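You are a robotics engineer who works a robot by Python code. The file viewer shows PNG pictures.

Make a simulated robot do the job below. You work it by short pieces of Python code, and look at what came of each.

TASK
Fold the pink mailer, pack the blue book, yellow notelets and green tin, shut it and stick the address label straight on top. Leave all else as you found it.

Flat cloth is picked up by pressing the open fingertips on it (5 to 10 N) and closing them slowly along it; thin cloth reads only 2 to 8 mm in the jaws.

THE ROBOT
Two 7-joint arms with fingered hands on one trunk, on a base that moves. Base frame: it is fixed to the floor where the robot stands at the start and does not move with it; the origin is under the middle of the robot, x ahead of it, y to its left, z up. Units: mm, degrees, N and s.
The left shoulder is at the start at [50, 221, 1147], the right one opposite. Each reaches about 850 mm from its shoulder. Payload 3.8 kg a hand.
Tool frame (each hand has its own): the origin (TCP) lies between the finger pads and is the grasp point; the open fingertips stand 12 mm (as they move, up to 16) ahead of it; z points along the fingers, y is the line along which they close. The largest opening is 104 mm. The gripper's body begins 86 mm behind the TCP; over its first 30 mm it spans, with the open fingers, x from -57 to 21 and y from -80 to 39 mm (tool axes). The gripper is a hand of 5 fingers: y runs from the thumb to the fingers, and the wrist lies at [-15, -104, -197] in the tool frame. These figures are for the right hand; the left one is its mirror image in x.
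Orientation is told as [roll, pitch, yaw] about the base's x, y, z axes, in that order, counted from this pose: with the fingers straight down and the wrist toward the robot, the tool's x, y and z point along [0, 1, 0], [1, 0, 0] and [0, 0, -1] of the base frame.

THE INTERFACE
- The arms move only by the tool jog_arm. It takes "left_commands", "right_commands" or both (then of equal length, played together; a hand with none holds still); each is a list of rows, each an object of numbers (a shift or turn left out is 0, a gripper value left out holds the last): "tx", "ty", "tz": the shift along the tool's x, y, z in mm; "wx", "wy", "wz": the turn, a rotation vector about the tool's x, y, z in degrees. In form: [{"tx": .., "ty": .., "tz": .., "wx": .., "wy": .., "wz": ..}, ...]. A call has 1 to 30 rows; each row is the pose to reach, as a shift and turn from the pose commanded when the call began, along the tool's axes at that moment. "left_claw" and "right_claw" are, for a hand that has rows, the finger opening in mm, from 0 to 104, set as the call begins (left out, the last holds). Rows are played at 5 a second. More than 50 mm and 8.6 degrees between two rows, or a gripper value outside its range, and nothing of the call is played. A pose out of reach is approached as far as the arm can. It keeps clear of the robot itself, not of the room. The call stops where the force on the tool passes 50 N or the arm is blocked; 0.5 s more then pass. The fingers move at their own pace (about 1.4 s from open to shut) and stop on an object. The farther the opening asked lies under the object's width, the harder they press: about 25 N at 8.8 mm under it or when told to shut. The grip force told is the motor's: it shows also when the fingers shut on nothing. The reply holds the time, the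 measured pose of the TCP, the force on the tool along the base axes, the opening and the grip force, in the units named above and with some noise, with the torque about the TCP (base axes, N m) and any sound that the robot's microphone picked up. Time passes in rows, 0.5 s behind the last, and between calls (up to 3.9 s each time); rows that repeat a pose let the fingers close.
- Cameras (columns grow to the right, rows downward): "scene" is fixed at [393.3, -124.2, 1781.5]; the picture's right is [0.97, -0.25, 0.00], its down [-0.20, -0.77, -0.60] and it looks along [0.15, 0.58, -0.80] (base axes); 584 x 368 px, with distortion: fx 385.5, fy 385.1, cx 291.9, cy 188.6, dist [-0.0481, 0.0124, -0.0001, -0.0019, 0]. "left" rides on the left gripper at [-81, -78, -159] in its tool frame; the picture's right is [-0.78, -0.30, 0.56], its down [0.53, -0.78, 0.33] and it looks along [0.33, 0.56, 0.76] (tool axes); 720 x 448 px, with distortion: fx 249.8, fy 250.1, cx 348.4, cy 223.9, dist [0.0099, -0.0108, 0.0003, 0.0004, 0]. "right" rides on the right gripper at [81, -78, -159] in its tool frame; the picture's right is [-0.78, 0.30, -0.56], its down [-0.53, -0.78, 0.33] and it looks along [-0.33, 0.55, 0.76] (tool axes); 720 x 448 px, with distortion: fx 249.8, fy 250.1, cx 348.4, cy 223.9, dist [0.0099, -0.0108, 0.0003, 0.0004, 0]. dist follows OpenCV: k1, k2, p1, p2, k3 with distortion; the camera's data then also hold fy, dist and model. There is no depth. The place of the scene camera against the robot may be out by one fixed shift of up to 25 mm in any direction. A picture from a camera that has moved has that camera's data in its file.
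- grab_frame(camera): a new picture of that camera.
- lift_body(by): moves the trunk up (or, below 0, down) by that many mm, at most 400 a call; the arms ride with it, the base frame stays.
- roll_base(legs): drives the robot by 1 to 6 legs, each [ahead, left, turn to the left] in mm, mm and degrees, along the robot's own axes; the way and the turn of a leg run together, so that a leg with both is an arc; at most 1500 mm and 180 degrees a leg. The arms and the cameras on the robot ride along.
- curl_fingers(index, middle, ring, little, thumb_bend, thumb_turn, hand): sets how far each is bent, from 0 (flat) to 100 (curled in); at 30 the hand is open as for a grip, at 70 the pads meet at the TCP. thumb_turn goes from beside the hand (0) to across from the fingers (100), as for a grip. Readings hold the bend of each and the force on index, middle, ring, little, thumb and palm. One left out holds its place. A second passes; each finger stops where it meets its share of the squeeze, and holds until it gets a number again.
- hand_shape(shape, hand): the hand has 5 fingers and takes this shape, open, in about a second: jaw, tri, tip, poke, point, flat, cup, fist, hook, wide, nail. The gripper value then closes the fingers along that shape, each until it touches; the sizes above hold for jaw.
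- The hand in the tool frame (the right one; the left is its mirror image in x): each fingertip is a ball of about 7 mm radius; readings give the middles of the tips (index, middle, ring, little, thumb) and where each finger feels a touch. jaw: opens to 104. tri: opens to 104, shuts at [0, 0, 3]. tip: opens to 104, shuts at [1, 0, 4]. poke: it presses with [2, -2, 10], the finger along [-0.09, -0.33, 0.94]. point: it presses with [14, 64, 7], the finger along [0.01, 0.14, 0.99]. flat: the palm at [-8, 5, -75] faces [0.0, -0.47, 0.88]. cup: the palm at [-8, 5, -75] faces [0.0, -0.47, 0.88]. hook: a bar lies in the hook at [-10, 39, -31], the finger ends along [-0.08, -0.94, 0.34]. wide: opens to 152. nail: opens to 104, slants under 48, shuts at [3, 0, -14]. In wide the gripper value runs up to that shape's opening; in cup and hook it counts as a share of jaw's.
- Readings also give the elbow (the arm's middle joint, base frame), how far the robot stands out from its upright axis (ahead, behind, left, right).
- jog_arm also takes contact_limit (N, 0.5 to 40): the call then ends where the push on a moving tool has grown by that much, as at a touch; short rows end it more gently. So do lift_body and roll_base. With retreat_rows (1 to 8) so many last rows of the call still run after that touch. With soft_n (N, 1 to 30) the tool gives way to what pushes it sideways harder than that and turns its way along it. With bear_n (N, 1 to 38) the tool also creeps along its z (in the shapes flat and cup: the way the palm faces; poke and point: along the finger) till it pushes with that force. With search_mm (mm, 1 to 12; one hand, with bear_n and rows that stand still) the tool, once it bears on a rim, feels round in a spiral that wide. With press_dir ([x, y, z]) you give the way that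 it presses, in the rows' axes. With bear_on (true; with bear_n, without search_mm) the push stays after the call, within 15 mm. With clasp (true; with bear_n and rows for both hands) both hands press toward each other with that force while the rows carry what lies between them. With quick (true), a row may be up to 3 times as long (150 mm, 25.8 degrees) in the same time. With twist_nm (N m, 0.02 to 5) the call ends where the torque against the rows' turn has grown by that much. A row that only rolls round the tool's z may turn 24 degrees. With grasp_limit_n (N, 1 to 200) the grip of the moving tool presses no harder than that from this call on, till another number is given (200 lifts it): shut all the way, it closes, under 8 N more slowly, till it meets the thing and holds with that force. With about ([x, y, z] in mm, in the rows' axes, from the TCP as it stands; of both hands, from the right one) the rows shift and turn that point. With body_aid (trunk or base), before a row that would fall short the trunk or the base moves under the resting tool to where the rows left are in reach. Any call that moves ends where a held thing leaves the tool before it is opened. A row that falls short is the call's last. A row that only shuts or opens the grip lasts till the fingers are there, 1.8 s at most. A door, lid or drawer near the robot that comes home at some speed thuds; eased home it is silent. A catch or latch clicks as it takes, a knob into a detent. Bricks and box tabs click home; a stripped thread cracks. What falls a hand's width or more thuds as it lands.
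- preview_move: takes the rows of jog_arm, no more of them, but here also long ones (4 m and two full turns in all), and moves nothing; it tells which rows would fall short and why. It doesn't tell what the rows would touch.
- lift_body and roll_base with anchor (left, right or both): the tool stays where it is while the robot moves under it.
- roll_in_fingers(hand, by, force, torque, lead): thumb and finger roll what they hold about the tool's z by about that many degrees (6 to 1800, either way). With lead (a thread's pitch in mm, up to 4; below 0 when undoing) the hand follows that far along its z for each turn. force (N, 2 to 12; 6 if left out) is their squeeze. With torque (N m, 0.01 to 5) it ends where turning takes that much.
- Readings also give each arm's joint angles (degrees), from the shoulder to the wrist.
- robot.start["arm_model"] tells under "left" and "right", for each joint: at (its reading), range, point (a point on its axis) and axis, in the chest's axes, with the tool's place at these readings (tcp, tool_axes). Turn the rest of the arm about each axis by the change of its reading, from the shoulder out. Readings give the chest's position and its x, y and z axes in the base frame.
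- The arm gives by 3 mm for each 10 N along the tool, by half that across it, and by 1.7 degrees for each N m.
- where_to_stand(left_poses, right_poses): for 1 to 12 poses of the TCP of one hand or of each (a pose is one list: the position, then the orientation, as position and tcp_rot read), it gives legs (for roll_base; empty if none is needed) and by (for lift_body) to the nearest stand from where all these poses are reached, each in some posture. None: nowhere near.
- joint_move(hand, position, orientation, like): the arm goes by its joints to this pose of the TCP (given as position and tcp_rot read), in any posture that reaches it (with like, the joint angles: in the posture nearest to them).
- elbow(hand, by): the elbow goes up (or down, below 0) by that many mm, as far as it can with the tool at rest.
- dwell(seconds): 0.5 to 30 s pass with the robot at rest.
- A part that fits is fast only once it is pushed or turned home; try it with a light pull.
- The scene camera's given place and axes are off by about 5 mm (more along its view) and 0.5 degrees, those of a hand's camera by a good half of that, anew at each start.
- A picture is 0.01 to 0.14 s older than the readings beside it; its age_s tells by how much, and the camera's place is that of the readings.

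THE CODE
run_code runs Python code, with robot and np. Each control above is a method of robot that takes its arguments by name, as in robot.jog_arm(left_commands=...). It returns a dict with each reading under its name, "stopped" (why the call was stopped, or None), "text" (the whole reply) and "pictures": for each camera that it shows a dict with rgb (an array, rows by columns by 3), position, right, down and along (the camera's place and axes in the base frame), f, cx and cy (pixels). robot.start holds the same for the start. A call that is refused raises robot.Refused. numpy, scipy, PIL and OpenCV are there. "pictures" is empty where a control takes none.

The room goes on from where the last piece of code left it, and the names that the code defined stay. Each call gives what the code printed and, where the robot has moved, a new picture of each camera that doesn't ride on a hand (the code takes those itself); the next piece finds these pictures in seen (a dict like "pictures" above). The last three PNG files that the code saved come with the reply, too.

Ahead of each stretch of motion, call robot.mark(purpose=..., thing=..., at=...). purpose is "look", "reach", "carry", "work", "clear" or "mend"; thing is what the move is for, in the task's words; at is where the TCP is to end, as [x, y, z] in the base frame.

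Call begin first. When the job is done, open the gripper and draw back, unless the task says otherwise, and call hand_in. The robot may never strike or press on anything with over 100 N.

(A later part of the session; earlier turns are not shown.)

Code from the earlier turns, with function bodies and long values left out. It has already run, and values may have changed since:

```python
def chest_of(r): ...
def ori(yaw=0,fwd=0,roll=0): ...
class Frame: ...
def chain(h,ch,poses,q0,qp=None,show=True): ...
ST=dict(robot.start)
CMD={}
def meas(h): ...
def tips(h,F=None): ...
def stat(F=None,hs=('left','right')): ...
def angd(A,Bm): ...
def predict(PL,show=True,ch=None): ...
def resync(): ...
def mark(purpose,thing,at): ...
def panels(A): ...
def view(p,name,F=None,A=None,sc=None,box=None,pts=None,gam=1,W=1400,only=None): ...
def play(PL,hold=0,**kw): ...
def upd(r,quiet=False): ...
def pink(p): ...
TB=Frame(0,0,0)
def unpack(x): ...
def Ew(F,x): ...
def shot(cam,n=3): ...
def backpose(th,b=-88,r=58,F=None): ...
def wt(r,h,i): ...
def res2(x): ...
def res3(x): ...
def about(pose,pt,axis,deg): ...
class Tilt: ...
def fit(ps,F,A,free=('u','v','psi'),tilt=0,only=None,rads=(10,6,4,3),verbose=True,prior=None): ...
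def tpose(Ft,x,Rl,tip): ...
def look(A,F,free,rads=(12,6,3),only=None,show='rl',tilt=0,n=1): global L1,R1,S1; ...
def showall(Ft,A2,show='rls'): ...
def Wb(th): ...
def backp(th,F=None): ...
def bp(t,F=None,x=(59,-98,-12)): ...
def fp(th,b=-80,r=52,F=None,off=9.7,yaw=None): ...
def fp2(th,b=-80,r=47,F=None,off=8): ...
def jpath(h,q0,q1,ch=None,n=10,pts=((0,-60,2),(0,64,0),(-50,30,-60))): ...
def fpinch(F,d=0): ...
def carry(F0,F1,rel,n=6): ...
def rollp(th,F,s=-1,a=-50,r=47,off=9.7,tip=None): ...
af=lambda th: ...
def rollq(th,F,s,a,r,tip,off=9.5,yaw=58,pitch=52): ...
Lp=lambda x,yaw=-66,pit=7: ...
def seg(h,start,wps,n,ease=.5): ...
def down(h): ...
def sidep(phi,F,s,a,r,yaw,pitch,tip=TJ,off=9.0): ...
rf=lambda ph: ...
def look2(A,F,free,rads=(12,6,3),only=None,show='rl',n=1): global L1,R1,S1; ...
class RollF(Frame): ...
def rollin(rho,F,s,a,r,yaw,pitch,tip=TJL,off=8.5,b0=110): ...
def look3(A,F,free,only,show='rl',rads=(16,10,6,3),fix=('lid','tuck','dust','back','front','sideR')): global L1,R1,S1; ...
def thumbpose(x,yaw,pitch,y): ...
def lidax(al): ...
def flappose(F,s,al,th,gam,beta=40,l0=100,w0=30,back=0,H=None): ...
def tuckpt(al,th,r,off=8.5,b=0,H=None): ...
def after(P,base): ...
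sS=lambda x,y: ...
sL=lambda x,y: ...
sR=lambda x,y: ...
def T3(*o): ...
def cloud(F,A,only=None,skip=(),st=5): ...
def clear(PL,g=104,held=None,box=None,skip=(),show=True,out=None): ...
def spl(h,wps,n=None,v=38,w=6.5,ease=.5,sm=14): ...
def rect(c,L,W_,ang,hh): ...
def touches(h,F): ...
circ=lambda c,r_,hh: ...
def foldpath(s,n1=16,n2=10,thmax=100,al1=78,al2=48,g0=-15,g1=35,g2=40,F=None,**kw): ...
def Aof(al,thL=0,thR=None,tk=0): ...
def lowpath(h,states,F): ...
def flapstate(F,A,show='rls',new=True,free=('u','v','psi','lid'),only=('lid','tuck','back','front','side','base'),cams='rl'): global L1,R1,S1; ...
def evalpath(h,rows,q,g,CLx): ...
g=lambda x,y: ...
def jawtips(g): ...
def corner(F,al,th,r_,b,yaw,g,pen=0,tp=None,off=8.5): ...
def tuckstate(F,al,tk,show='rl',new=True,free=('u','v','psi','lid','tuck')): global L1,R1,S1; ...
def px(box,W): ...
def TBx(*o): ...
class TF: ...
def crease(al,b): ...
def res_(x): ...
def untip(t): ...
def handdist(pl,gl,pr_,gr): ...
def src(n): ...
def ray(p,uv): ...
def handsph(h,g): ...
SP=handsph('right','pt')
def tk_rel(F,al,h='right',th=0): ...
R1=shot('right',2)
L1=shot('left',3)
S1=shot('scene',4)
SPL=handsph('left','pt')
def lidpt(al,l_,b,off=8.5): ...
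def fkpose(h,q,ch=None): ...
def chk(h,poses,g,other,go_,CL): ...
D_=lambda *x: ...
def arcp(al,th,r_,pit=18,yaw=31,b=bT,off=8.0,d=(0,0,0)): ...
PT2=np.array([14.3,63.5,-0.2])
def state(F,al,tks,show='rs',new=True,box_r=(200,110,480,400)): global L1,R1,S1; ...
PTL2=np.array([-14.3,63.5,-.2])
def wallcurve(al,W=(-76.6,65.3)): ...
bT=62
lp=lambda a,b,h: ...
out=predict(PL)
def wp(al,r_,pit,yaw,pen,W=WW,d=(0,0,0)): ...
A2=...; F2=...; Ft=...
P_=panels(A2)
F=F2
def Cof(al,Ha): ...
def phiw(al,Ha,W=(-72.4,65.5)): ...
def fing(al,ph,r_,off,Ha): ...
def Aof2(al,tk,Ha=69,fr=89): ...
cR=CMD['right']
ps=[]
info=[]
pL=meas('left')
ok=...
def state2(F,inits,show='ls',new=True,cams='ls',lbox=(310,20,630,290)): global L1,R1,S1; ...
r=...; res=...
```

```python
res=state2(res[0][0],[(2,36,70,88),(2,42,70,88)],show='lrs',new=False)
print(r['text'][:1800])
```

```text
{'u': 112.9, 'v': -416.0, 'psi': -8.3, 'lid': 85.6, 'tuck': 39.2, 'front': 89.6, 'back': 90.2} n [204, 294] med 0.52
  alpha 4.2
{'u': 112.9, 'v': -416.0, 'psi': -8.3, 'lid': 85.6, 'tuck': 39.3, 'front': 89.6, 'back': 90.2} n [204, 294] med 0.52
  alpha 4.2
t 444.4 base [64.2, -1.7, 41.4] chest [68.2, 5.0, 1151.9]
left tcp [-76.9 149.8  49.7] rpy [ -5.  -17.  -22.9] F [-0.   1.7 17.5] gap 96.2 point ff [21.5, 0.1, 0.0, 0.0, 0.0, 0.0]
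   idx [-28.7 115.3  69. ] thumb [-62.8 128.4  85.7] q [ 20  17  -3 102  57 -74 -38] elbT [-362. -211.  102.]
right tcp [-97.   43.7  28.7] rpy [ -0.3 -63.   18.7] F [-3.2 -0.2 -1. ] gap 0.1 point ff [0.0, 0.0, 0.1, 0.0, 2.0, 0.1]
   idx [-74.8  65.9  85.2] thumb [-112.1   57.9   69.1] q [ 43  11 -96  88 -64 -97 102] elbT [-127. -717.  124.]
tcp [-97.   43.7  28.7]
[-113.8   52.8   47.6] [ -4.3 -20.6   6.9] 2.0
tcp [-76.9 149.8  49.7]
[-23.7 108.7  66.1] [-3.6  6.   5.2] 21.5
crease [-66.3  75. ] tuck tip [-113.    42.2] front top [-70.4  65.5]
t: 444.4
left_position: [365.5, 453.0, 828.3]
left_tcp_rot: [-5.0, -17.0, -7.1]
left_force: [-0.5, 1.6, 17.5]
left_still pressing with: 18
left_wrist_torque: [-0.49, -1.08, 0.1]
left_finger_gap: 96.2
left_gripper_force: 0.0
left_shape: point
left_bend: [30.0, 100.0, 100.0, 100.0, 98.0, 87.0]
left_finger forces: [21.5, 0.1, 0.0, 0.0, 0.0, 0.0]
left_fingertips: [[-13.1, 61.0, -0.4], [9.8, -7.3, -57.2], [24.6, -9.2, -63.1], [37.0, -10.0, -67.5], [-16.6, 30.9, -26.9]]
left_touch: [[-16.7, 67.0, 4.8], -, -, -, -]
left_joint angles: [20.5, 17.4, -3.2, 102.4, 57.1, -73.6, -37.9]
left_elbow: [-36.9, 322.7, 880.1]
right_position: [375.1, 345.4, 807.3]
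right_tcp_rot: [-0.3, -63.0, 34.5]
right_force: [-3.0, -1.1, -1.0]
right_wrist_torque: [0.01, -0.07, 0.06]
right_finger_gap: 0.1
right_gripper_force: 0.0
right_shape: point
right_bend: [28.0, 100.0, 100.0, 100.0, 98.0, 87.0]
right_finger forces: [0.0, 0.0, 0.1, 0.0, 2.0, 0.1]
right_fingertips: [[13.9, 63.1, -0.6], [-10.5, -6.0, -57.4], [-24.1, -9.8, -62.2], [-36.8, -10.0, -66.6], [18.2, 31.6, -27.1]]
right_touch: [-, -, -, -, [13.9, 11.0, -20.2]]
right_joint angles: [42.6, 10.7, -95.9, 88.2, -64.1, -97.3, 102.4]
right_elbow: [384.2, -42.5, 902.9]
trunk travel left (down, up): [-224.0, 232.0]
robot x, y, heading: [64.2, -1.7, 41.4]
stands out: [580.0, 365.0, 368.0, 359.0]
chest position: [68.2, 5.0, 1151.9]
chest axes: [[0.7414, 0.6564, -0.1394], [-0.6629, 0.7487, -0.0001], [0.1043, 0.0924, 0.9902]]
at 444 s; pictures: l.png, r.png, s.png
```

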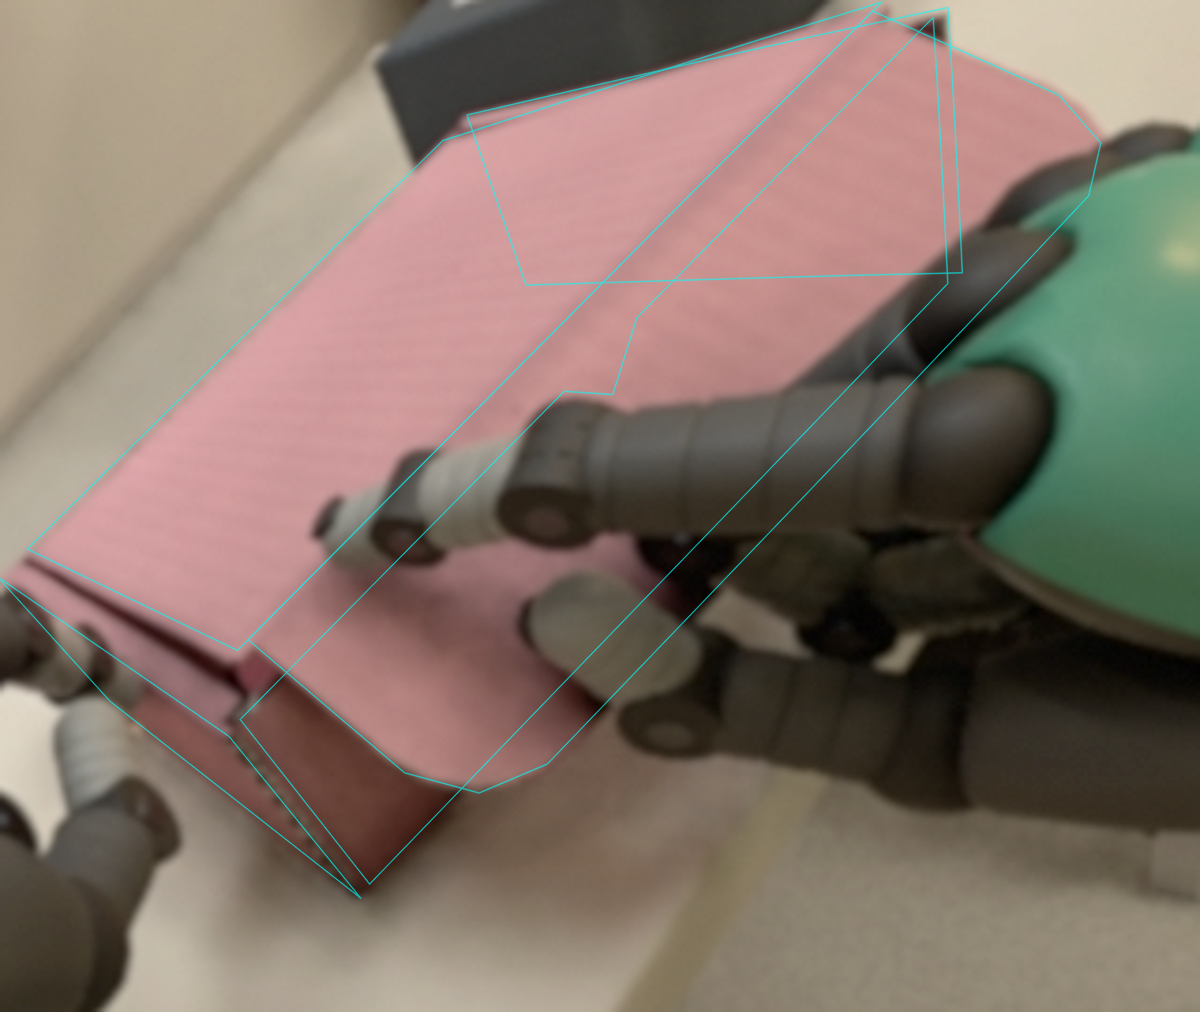

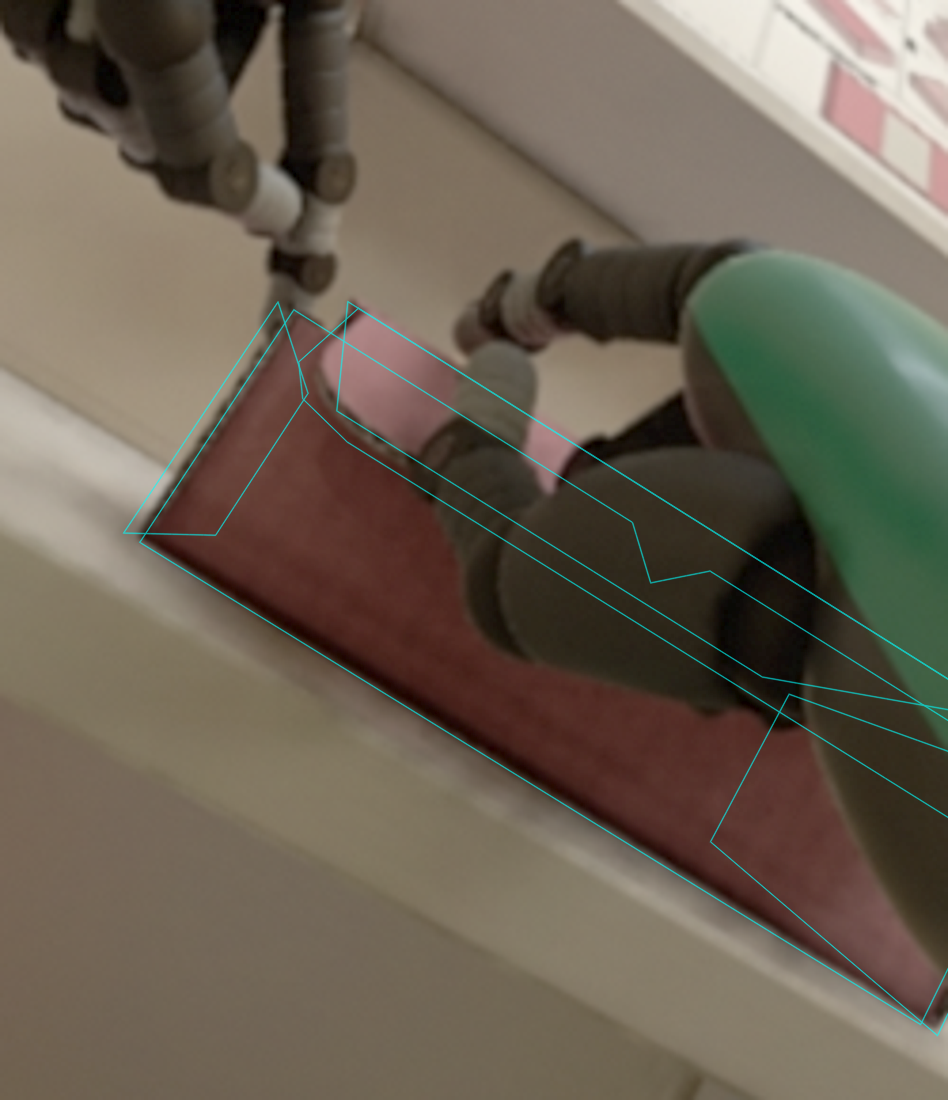

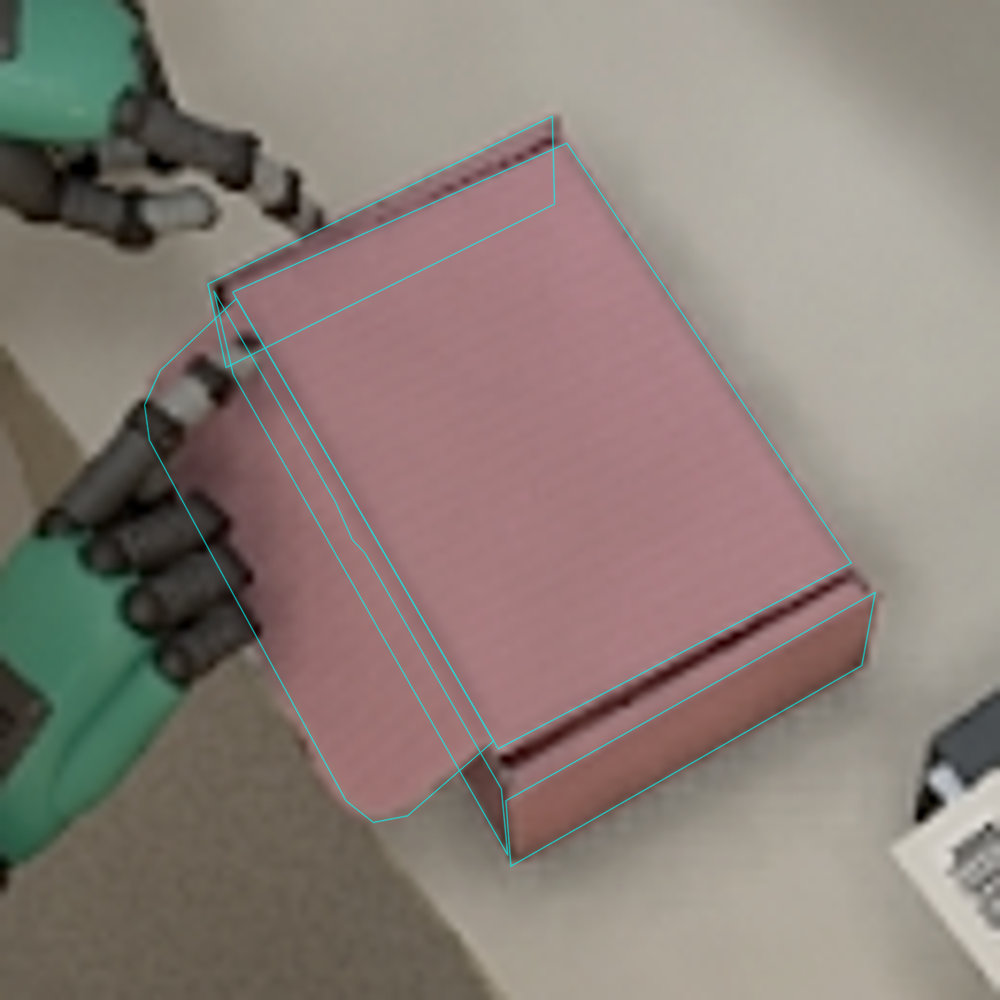

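```python
F=res[0][0]; ch=chest_of(ST)
mL=meas('left'); print('L cmd',F.inv(CMD['left'][0]).round(1),'meas',F.inv(mL[0]).round(1), angd(CMD['left'][1],mL[1]))
CLc=cloud(F,Aof2(3,35,70,89),st=3); CLu=cloud(F,Aof2(30,105,71,87),st=3)
for yaw,pit,roll in ((-32,8,0),(-38,8,0),(-38,2,0),(-38,8,-8),(-45,8,0)):
    ps=F.pose([80,99,56],ori(yaw,pit,roll),PTL2); X=ps[0]+SPL[:,:3]@ps[1].T
    o=[]
    for c in (CLc,CLu):
        d,k=c[0].query(X); d=d-SPL[:,3]-1.5; o.append((d[:2].round(1).tolist(),round(d[2:].min(),1),int(d[2:].argmin()+2)))
    rs=chain('left',ch,[('u',(mL[0]+F.R@np.array([20,0,25.]),mL[1])),('o',(ps[0]+F.R@np.array([8,0,35.]),ps[1])),('p',ps)],ST['left_joint angles'],show=False); q,pp,me=rs[-1]
    print(yaw,pit,roll,o,q.round().astype(int),'err %.1f'%me,TB.inv(pp[3]).round(),TB.inv(pp[5]).round(),'vmax',max(TB.inv(x[1][3])[1] for x in rs).round())
def toggle(E,Ha=71):
    v=np.array(E,float)-[Ha,65]; D=np.linalg.norm(v); th=np.degrees(np.arccos(np.clip((D*D-136.5**2-57**2)/(2*136.5*57),-1,1)))
    al=np.degrees(np.arctan2(v[1],-v[0])+np.arcsin(57*np.sin(np.radians(th))/D)); return al,th
SJ=handsph('right',96); TH=lambda g:np.array([0,-(g/2+7.5),2.])
pLb=F.pose([80,99,56],ori(-38,8),PTL2)
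W_=[((-115,45),33),((-111,58),35),((-103,70),38),((-90,76),42),((-75,78),46),((-62,77),48)]
PS=[(str(E),F.pose([E[0]-8,45,E[1]],ori(20,p_),TH(96))) for E,p_ in W_]
chain('right',ch,[('back',(meas('right')[0]+F.R@np.array([-60,0,30.]),F.R@ori(20,50)))]+PS,ST['right_joint angles'])
for (E,p_),(n_,ps) in zip(W_,PS):
    al,th=toggle(E); X=ps[0]+SJ[:,:3]@ps[1].T; c=cloud(F,Aof2(al,th,71,87),only=('lid','tuck','front','side')); d=c[0].query(X)[0]-SJ[:,3]-1.5; d[18]=99
    print(E,'al %.1f th %.1f'%(al,th),'box',d.min().round(),d.argmin(),'hand',handdist(pLb,'pt',ps,96),'idx',F.inv(X[0]).round())
```

```text
L cmd [-77.9 151.3  45.3] meas [-76.9 149.8  49.7] 3.0341100049060756
-32 8 0 [([1.9, 2.9], np.float64(3.3), 18), ([1.0, 2.4], np.float64(3.3), 18)] [ 47  11 -17  71  51 -74 -45] err 0.0 [-243. -217.  162.] [  77. -182.  228.] vmax -209.0
-38 8 0 [([1.8, 3.0], np.float64(5.2), 17), ([1.0, 2.5], np.float64(5.2), 17)] [ 51  10 -18  64  55 -75 -53] err 0.0 [-229. -215.  177.] [  94. -169.  228.] vmax -209.0
-38 2 0 [([1.9, 4.2], np.float64(7.7), 17), ([1.0, 3.6], np.float64(7.7), 17)] [ 55  10 -21  62  52 -79 -49] err 0.0 [-216. -215.  191.] [ 107. -183.  247.] vmax -209.0
-38 8 -8 [([1.9, 3.8], np.float64(6.9), 17), ([1.0, 3.2], np.float64(6.9), 17)] [ 57   9 -16  52  59 -79 -55] err 0.0 [-208. -217.  200.] [ 114. -151.  222.] vmax -209.0
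-45 8 0 [([1.8, 3.2], np.float64(6.8), 17), ([0.9, 2.6], np.float64(6.8), 17)] [ 57   9 -18  54  60 -78 -63] err 0.0 [-209. -214.  200.] [ 114. -157.  228.] vmax -209.0
back       [  40   10  -93  104  -56 -100   89] err 0/0 elb [-137. -720.  120.] wr [-247. -409.  106.]
(-115, 45) [ 45  13 -76 107 -30 -92  78] err 0/0 elb [-109. -723.  140.] wr [-146. -399.  185.]
(-111, 58) [ 46  13 -76 108 -31 -93  78] err 0/0 elb [-105. -723.  143.] wr [-147. -400.  193.]
(-103, 70) [ 47  13 -77 109 -33 -93  78] err 0/0 elb [-101. -725.  146.] wr [-145. -403.  197.]
(-90, 76)  [ 48  15 -78 109 -36 -92  79] err 0/0 elb [ -97. -730.  149.] wr [-141. -406.  191.]
(-75, 78)  [ 49  16 -79 108 -40 -90  81] err 0/0 elb [ -93. -736.  152.] wr [-133. -410.  181.]
(-62, 77)  [ 49  17 -79 107 -41 -88  83] err 0/0 elb [ -91. -740.  155.] wr [-124. -413.  174.]
(-115, 45) al 3.3 th 32.6 box 17.0 19 hand 50.0 idx [-37.  83. 104.]
(-111, 58) al 10.2 th 43.5 box 17.0 19 hand 46.0 idx [-35.  82. 121.]
(-103, 70) al 17.6 th 57.2 box 18.0 19 hand 45.0 idx [-31.  81. 137.]
(-90, 76) al 23.8 th 74.5 box 18.0 19 hand 47.0 idx [-22.  79. 149.]
(-75, 78) al 28.0 th 91.5 box 18.0 19 hand 52.0 idx [-12.  77. 157.]
(-62, 77) al 29.5 th 105.1 box 17.0 19 hand 55.0 idx [ -2.  76. 158.]
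at 444 s; pictures: none, as the robot has not moved
```

```python
OLb=ori(-38,4); lp=lambda a,b,h,O=OLb:F.pose([a,b,h],O,PTL2)
cL=CMD['left']
Lw=[(cL[0]+F.R@np.array([0,2,20.]),cL[1]),lp(25,114,100,ori(-30,9,-2)),lp(80,102,98),lp(88,99,84)]
cR=CMD['right']
Rw=[(cR[0]+F.R@np.array([-22,-4,6.]),F.R@ori(19,60)),F.pose([-148,45,80],ori(20,40))]
Lr=spl('left',Lw,n=9,sm=8); Rr=spl('right',Rw,n=8,sm=8)+[Rw[-1]]
Lr=[cL]+Lr; Rr=Rr+[Rr[-1]]
PL={'left':Lr,'right':Rr}; out=predict(PL); clear(PL,'pt',box=CLc,out=out); print([handdist(a,'pt',b,'pt') for a,b in zip(Lr,Rr)])
print([F.inv(p[0]+p[1]@PTL2).round().tolist() for p in Lr]); print([F.inv(p[0]+p[1]@PT2).round().tolist() for p in Rr])
```

```text
pred left 10 rows; err 0.0 q [ 57   9 -19  62  53 -80 -49] elb [-210. -215.  199.] elb v -215.0 -196.0 wr v max -149.0 wr [ 110. -179.  269.]
pred right 10 rows; err 0.0 q [  41   11  -86  111  -44 -101   81] elb [-129. -719.  125.] elb v -726.0 -719.0 wr v max -407.0 wr [-227. -407.  164.]
left {'sideL': (-5, 0, 0), 'back': (18, 9, 0)} maxdq 8.0
right {'table': (29, 0, 19), 'tuck': (-1, 0, 5)} maxdq 4.0
[np.float64(49.0), np.float64(54.0), np.float64(57.0), np.float64(64.0), np.float64(73.0), np.float64(86.0), np.float64(92.0), np.float64(94.0), np.float64(96.0), np.float64(93.0)]
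[[-27.0, 114.0, 62.0], [-25.0, 115.0, 72.0], [-18.0, 116.0, 83.0], [-5.0, 115.0, 90.0], [14.0, 114.0, 96.0], [34.0, 112.0, 99.0], [53.0, 108.0, 99.0], [69.0, 104.0, 97.0], [81.0, 101.0, 90.0], [88.0, 99.0, 84.0]]
[[-81.0, 67.0, 86.0], [-90.0, 66.0, 90.0], [-95.0, 67.0, 96.0], [-98.0, 69.0, 102.0], [-101.0, 71.0, 108.0], [-103.0, 73.0, 114.0], [-106.0, 74.0, 118.0], [-107.0, 75.0, 121.0], [-107.0, 75.0, 121.0], [-107.0, 75.0, 121.0]]
at 444 s; pictures: none, as the robot has not moved
```

```python
mark('mend','pink mailer (backstop behind it, new hold on the tuck)',Lr[-1][0])
r=play(PL); resync()
res=state2(F,[(3,34,70,87),(10,34,70,87),(20,34,70,87)],show='lrs',cams='lsr',lbox=(250,0,720,448))
```

```text
left off 9.0 mm 0.2 deg, force 0.6
{'u': 117.9, 'v': -416.0, 'psi': -8.2, 'lid': 75.6, 'tuck': 31.1, 'front': 81.8, 'back': 93.8} n [154, 298, 221] med 0.72
  alpha 10.6
{'u': 117.8, 'v': -416.1, 'psi': -8.2, 'lid': 74.4, 'tuck': 28.9, 'front': 81.9, 'back': 93.8} n [160, 298, 213] med 0.61
  alpha 11.8
{'u': 117.4, 'v': -416.2, 'psi': -8.1, 'lid': 72.2, 'tuck': 27.8, 'front': 82.8, 'back': 93.5} n [154, 298, 237] med 0.70
  alpha 14.3
t 446.9 base [64.3, -1.7, 41.4] chest [69.3, 6.5, 1150.9]
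left tcp [ 42.6 147.5  70.4] rpy [  0.2  -3.9 -38.1] F [-0.2 -0.6 -0.1] gap 96.2 point ff [0.0, 0.0, 0.1, 0.0, 0.1, 0.1]
   idx [82.3 98.4 73.8] thumb [ 55.1 116.5  99.3] q [ 57  12 -24  63  57 -77 -47] elbT [-214. -202.  199.]
right tcp [-153.5   44.7   79.8] rpy [  0.1 -39.8  19.5] F [-0.4 -0.1  0.2] gap 0.1 point ff [0.1, 0.1, 0.1, 0.0, 0.0, 0.0]
   idx [-112.8   73.9  120.7] thumb [-153.2   63.   120.2] q [  41   10  -86  112  -44 -101   81] elbT [-130. -717.  125.]
tcp [-153.5   44.7   79.8]
tcp [ 42.6 147.5  70.4]
crease [-68.3  90.1] tuck tip [-121.8   70.2] front top [-79.2  64.8]
at 447 s; pictures: scene, l.png, r.png, s.png
```

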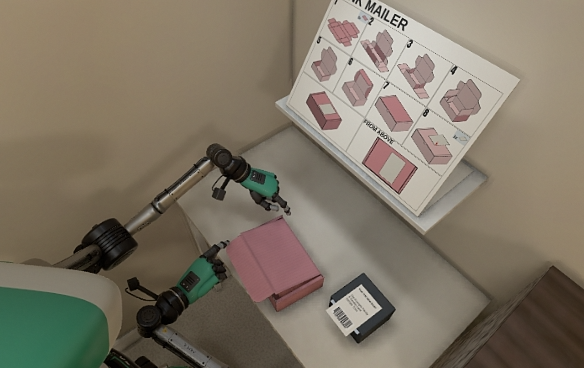

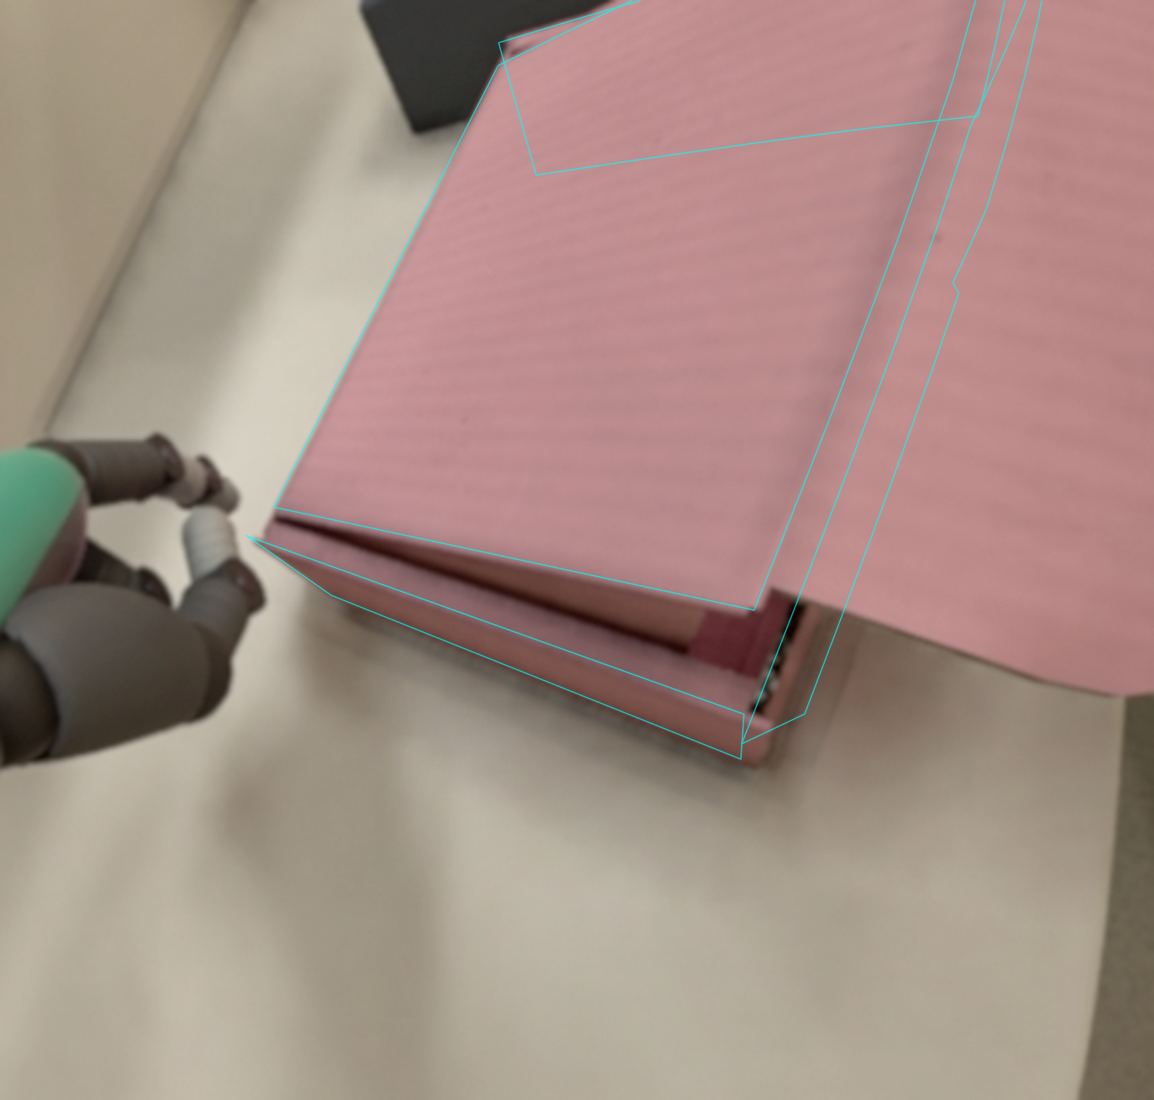

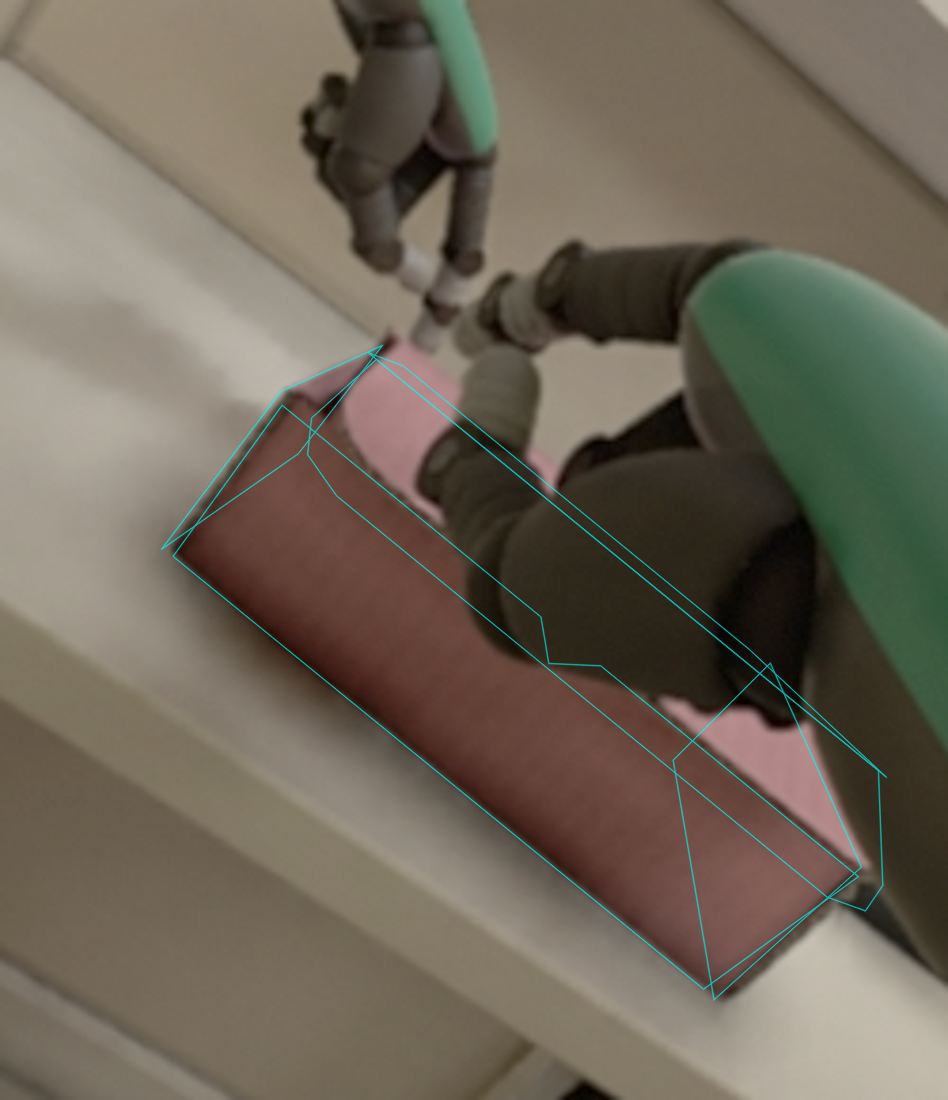

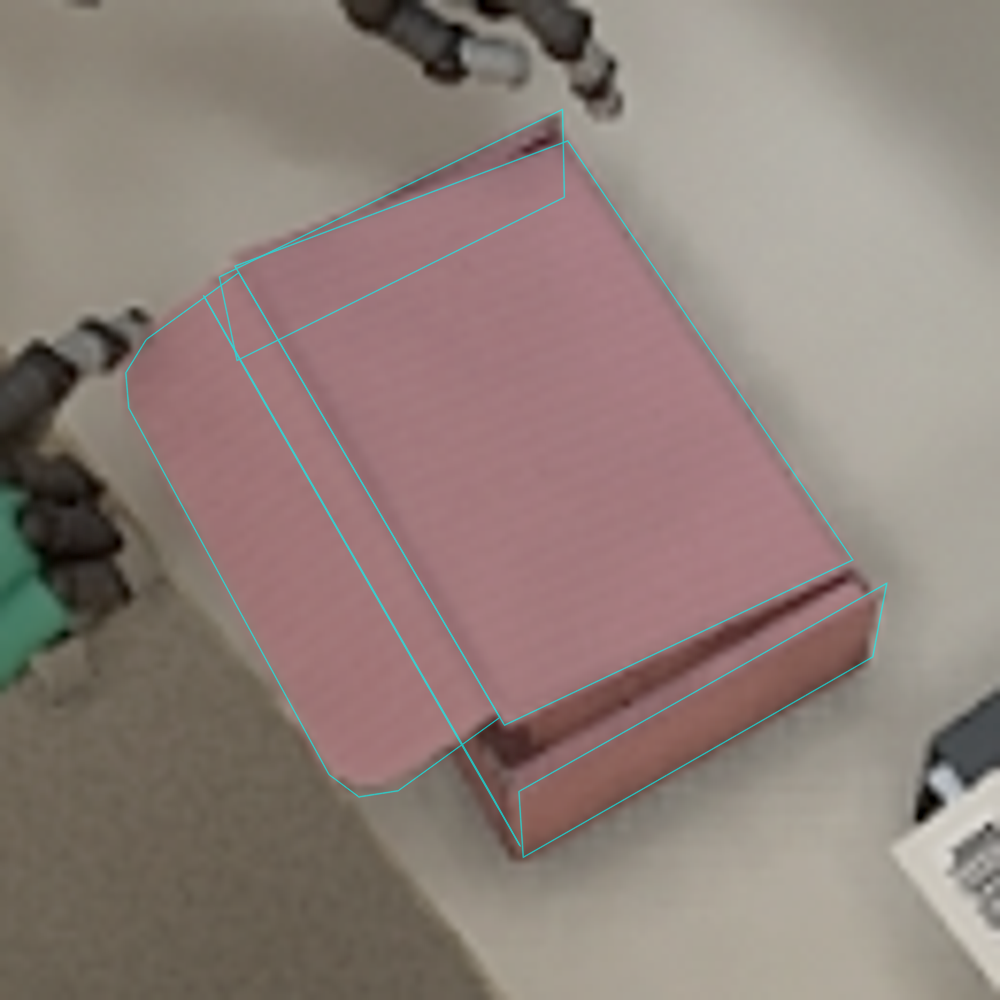

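```python
F0=Frame(113,-416,-8.3)
for al0,tk0 in ((12,28),(14,30),(13,24)):
    F2,A2,Ft=fit([R1,L1,S1],F0,Aof2(al0,tk0,70.3,87),('u','v','psi','lid','tuck','front'),rads=(5,4,3,2),only=('lid','tuck','back','front','side','base'))
    T_=panels(A2)['tuck']; print('  alpha %.1f'%(180-A2['back']-A2['lid']),'crease',T_[0,[0,2]].round(1),'tip',T_[4,[0,2]].round(1))
view(L1,'l.png',Ft,A2,box=(250,0,720,448),W=1100,gam=.8,only=('lid','tuck','front','side','back'))
view(R1,'r.png',Ft,A2,box=(250,160,480,400),W=1000,gam=.7,only=('lid','tuck','front','side'))
view(S1,'s.png',Ft,A2,box=(215,200,340,330),W=1000,gam=.8,only=('lid','tuck','front','side'));
```

```text
{'u': 113.7, 'v': -415.3, 'psi': -8.1, 'lid': 78.4, 'tuck': 28.5, 'front': 85.5} n [220, 167, 298] med 0.62
  alpha 11.9 crease [-63.3  93.2] tip [-117.9   76.9]
{'u': 113.7, 'v': -415.4, 'psi': -8.1, 'lid': 76.1, 'tuck': 28.0, 'front': 85.8} n [237, 166, 297] med 0.74
  alpha 14.1 crease [-62.1  98.3] tip [-117.4   84.6]
{'u': 113.7, 'v': -415.4, 'psi': -8.1, 'lid': 76.1, 'tuck': 27.7, 'front': 85.8} n [237, 165, 297] med 0.74
  alpha 14.1 crease [-62.1  98.4] tip [-117.5   85. ]
at 447 s; pictures: l.png, r.png, s.png
```

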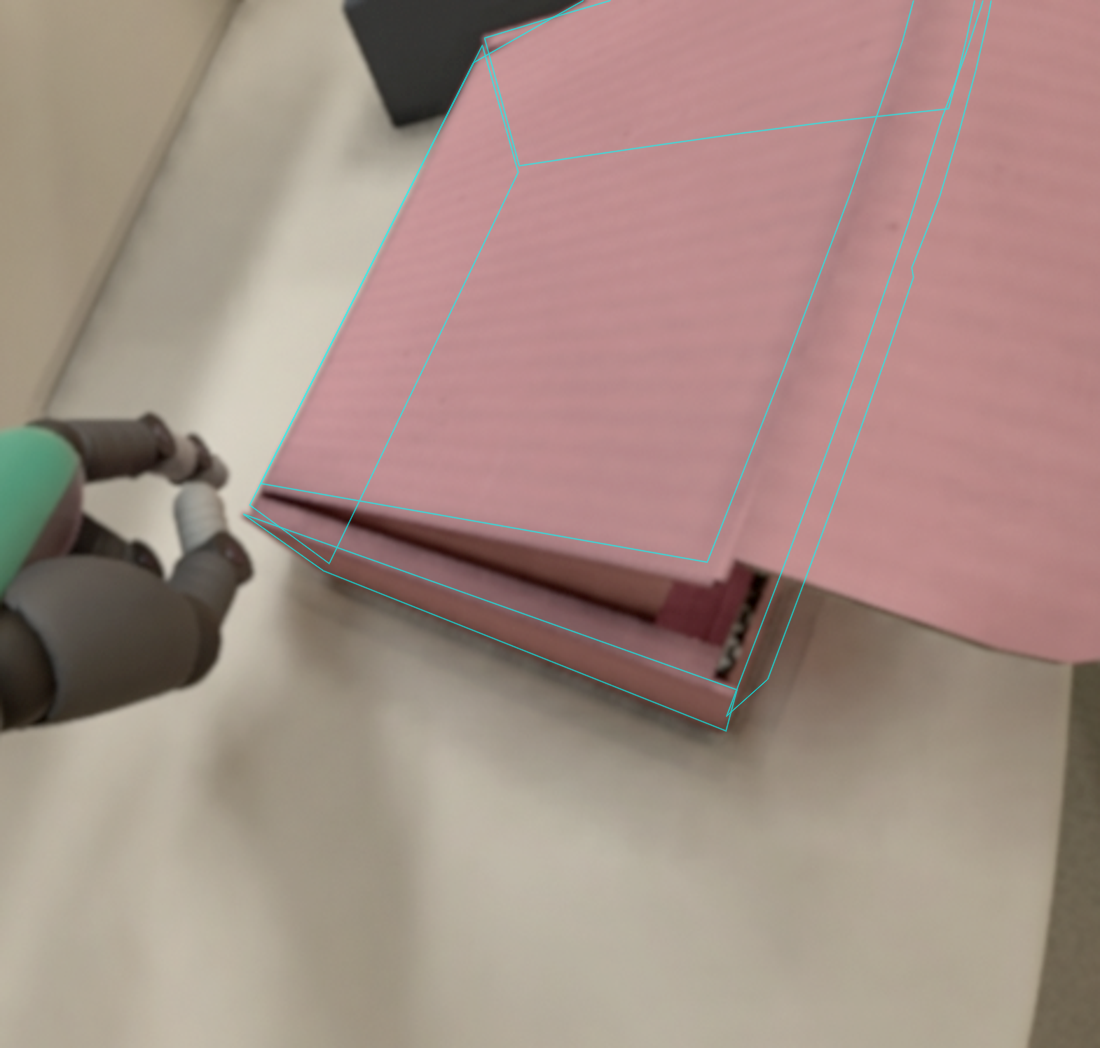

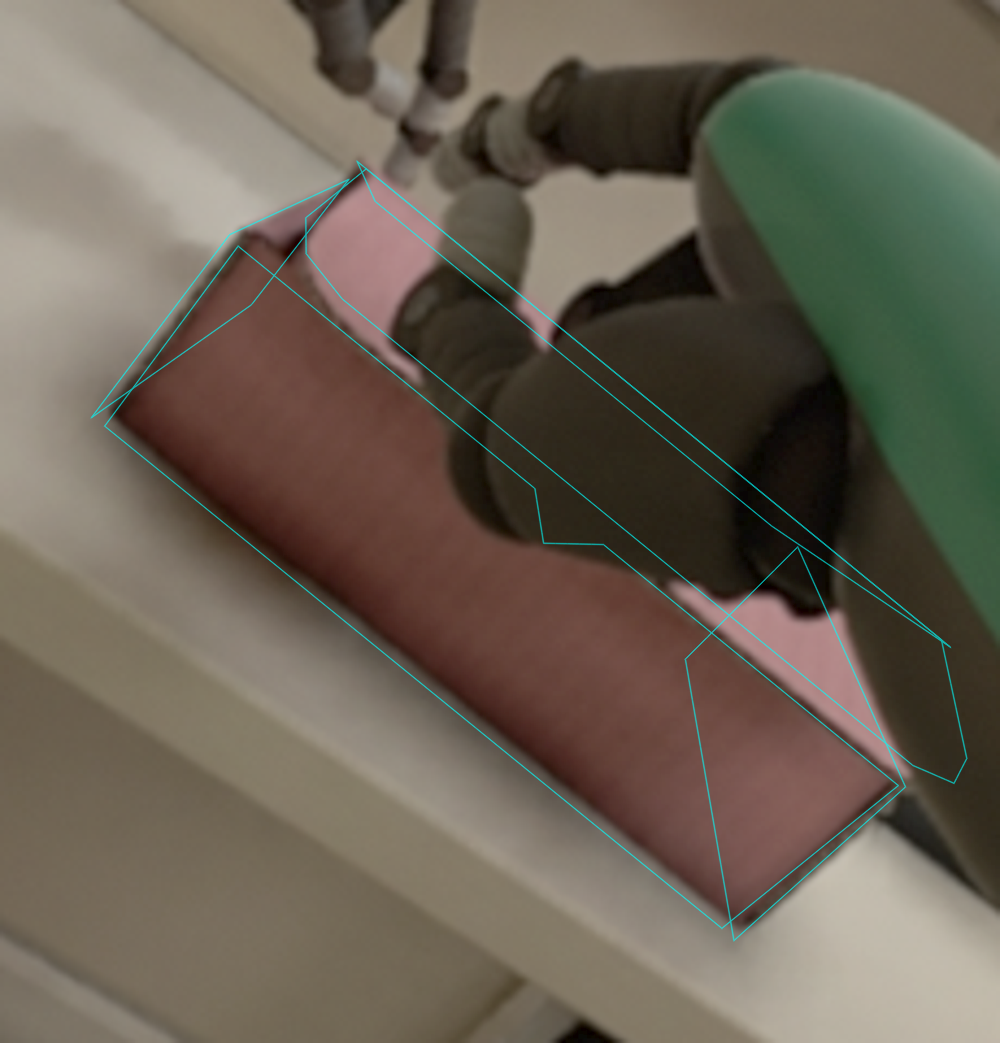

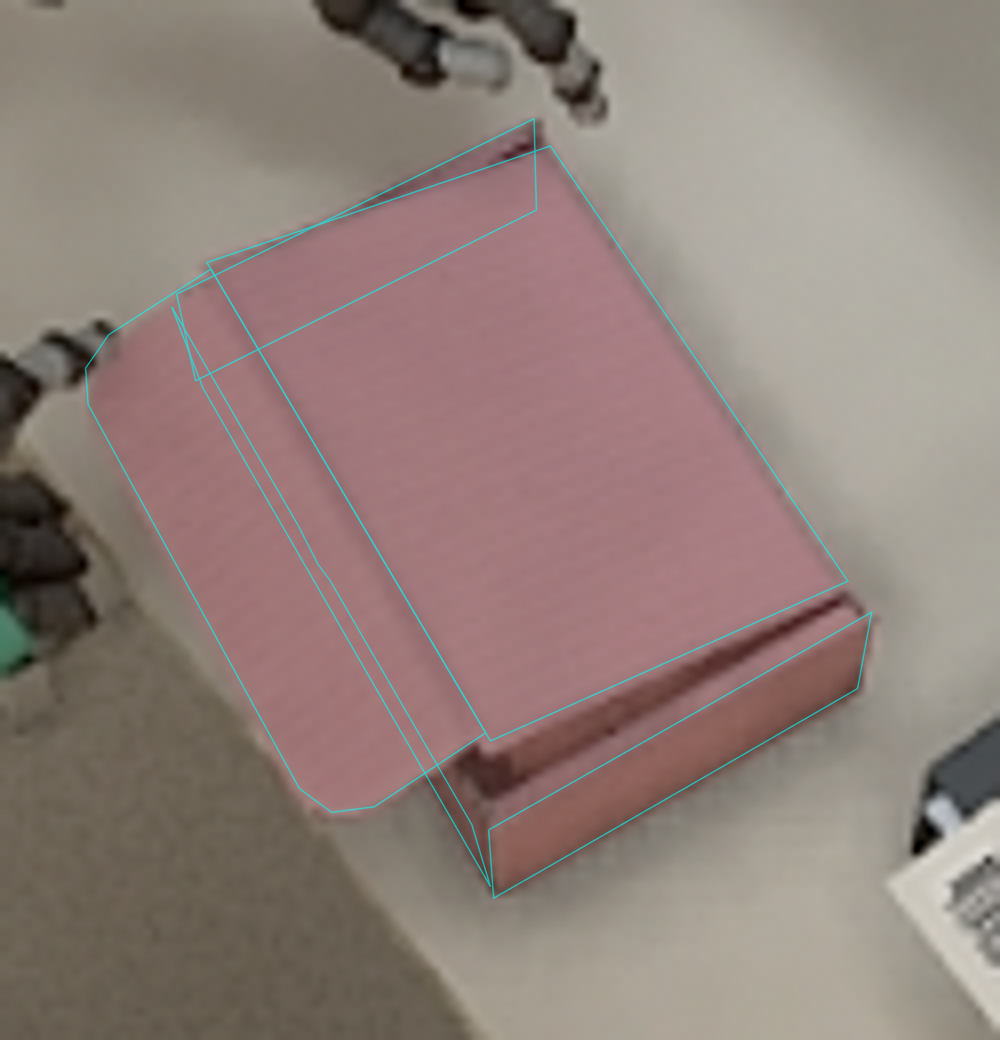

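```python
F=Frame(113.7,-415.4,-8.1); bT=45
tp=lambda a,h,pit,g=100,b=bT,yaw=20:F.pose([a,b,h],ori(yaw,pit),TH(g))
mark('reach','tuck flap of the pink mailer (its free edge)',tp(-131,80,38)[0])
r=upd(robot.hand_shape(shape='jaw',hand='right')); resync()
print(ST['right_fingertips'],ST['right_finger_gap']); print(tips('right',F).round(),tips('left',F)[0].round(1))
G=104; TH=lambda g:np.array([0,-(g/2+8.),2.])
Rr=spl('right',[tp(-160,70,39,G,b=40),tp(-132,80,38,G)],n=6,ease=.7)
Lr=spl('left',[lp(84.5,99,62),lp(80,99,56)],n=6,ease=.7,sm=4)
PL={'left':Lr,'right':Rr}; out=predict(PL); CLc=cloud(F,Aof2(13,27,70.3,86),st=3)
chk('right',Rr,104,Lr[-1],'pt',CLc); chk('left',Lr[2:],'pt',Rr[-1],104,CLc)
```

```text
[[5.4, 56.1, 3.3], [-10.5, 50.2, 3.8], [-29.2, 52.7, 2.0], [-42.9, 47.8, -15.2], [2.0, -56.5, 3.1]] 95.5
[[-108.   65.  113.]
 [-107.   49.  109.]
 [-100.   31.  112.]
 [-109.   14.  122.]
 [-189.   33.   41.]] [86.6 98.6 73.8]
pred left 6 rows; err 0.0 q [ 55  13 -24  64  57 -76 -48] elb [-222. -202.  189.] elb v -203.0 -202.0 wr v max -178.0 wr [ 102. -178.  241.]
pred right 6 rows; err 0.0 q [ 47  12 -77 112 -34 -96  75] elb [-103. -716.  142.] elb v -717.0 -716.0 wr v max -399.0 wr [-162. -399.  210.]
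0 tcp [-144.   47.   84.] box 20 10 tuck hand 66.0 min h 37 max v -274
1 tcp [-133.   50.   93.] box 26 10 tuck hand 55.0 min h 46 max v -272
2 tcp [-121.   53.  102.] box 32 10 tuck hand 45.0 min h 55 max v -271
3 tcp [-108.   57.  110.] box 24 18 tuck hand 37.0 min h 63 max v -270
4 tcp [-95.  59. 116.] box 10 18 tuck hand 32.0 min h 70 max v -269
5 tcp [-89.  61. 119.] box 4 18 tuck hand 31.0 min h 73 max v -268
0 tcp [ 44. 149.  61.] box 6 0 back hand 33.0 min h 59 max v -134
1 tcp [ 42. 149.  56.] box 4 0 back hand 32.0 min h 54 max v -134
2 tcp [ 40. 149.  53.] box 2 0 back hand 31.0 min h 51 max v -133
3 tcp [ 39. 149.  51.] box 2 0 back hand 31.0 min h 49 max v -133
at 448 s; pictures: scene
```

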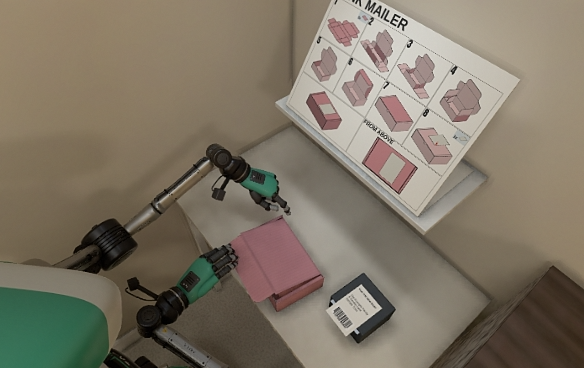

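```python
bT=42; tp=lambda a,h,pit,g=104,b=bT,yaw=20:F.pose([a,b,h],ori(yaw,pit),TH(g))
Rr=spl('right',[tp(-160,68,39,b=38),tp(-132,80,38)],n=6,ease=.7)
PL={'left':Lr,'right':Rr}
r=play(PL,right_claw=104)
print(ST['right_fingertips'])
res=state2(F,[(12.5,27,70.3,86)],show='r',cams='sr')
print(tips('right',F).round(1)); print(tips('left',F)[0].round(1))
view(R1,'r2.png',box=(330,200,480,330),W=1000,gam=.7,pts=np.r_[tips('right')[4:],[F.p([-119,b,81]) for b in (20,42,64)]])
view(L1,'l.png',box=(290,150,720,448),W=1100,gam=.8,pts=np.r_[tips('right'),tips('left')[:1]]);
```

```text
left off 2.5 mm 0.2 deg, force 0.5
  right off 1.9 mm 0.4 deg, force 0.8
[[6.0, 58.1, 4.1], [-11.5, 58.7, 4.3], [-27.5, 59.7, -0.7], [-43.3, 57.4, -18.9], [0.2, -60.3, 1.3]]
{'u': 114.1, 'v': -416.1, 'psi': -8.4, 'lid': 69.2, 'tuck': 38.6, 'front': 88.0, 'back': 90.6} n [259, 263] med 0.50
  alpha 20.2
t 450.3 base [64.3, -1.7, 41.4] chest [69.4, 6.6, 1150.4]
left tcp [ 36.9 150.1  53.8] rpy [ -0.1  -4.  -37.5] F [-0.2  0.5  0. ] gap 96.2 point ff [0.0, 0.1, 0.0, 0.0, 0.0, 0.0]
   idx [ 77.2 101.4  57.4] thumb [ 49.8 119.3  82.8] q [ 54  13 -24  64  57 -76 -48] elbT [-222. -203.  186.]
right tcp [-90.   56.3 119.4] rpy [  0.3 -38.3  20. ] F [-0.1 -0.6  0.5] gap 98.5 jaw ff [0.1, 0.0, 0.0, 0.1, 0.1, 0.1]
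   idx [-46.9  78.4 152.2] thumb [-133.8   40.5   81. ] q [ 47  12 -77 112 -34 -96  76] elbT [-101. -720.  146.]
tcp [-90.   56.3 119.4]
tcp [ 36.9 150.1  53.8]
crease [-58.8 112.1] tuck tip [-112.9   94.1] front top [-72.3  65.5]
[[ -45.9   78.   152.2]
 [ -39.4   61.8  152.4]
 [ -36.1   45.9  156.8]
 [ -43.1   26.5  169.6]
 [-133.1   40.6   81. ]]
[ 78.3 100.3  57.4]
at 450 s; pictures: scene, r.png, r2.png, l.png
```

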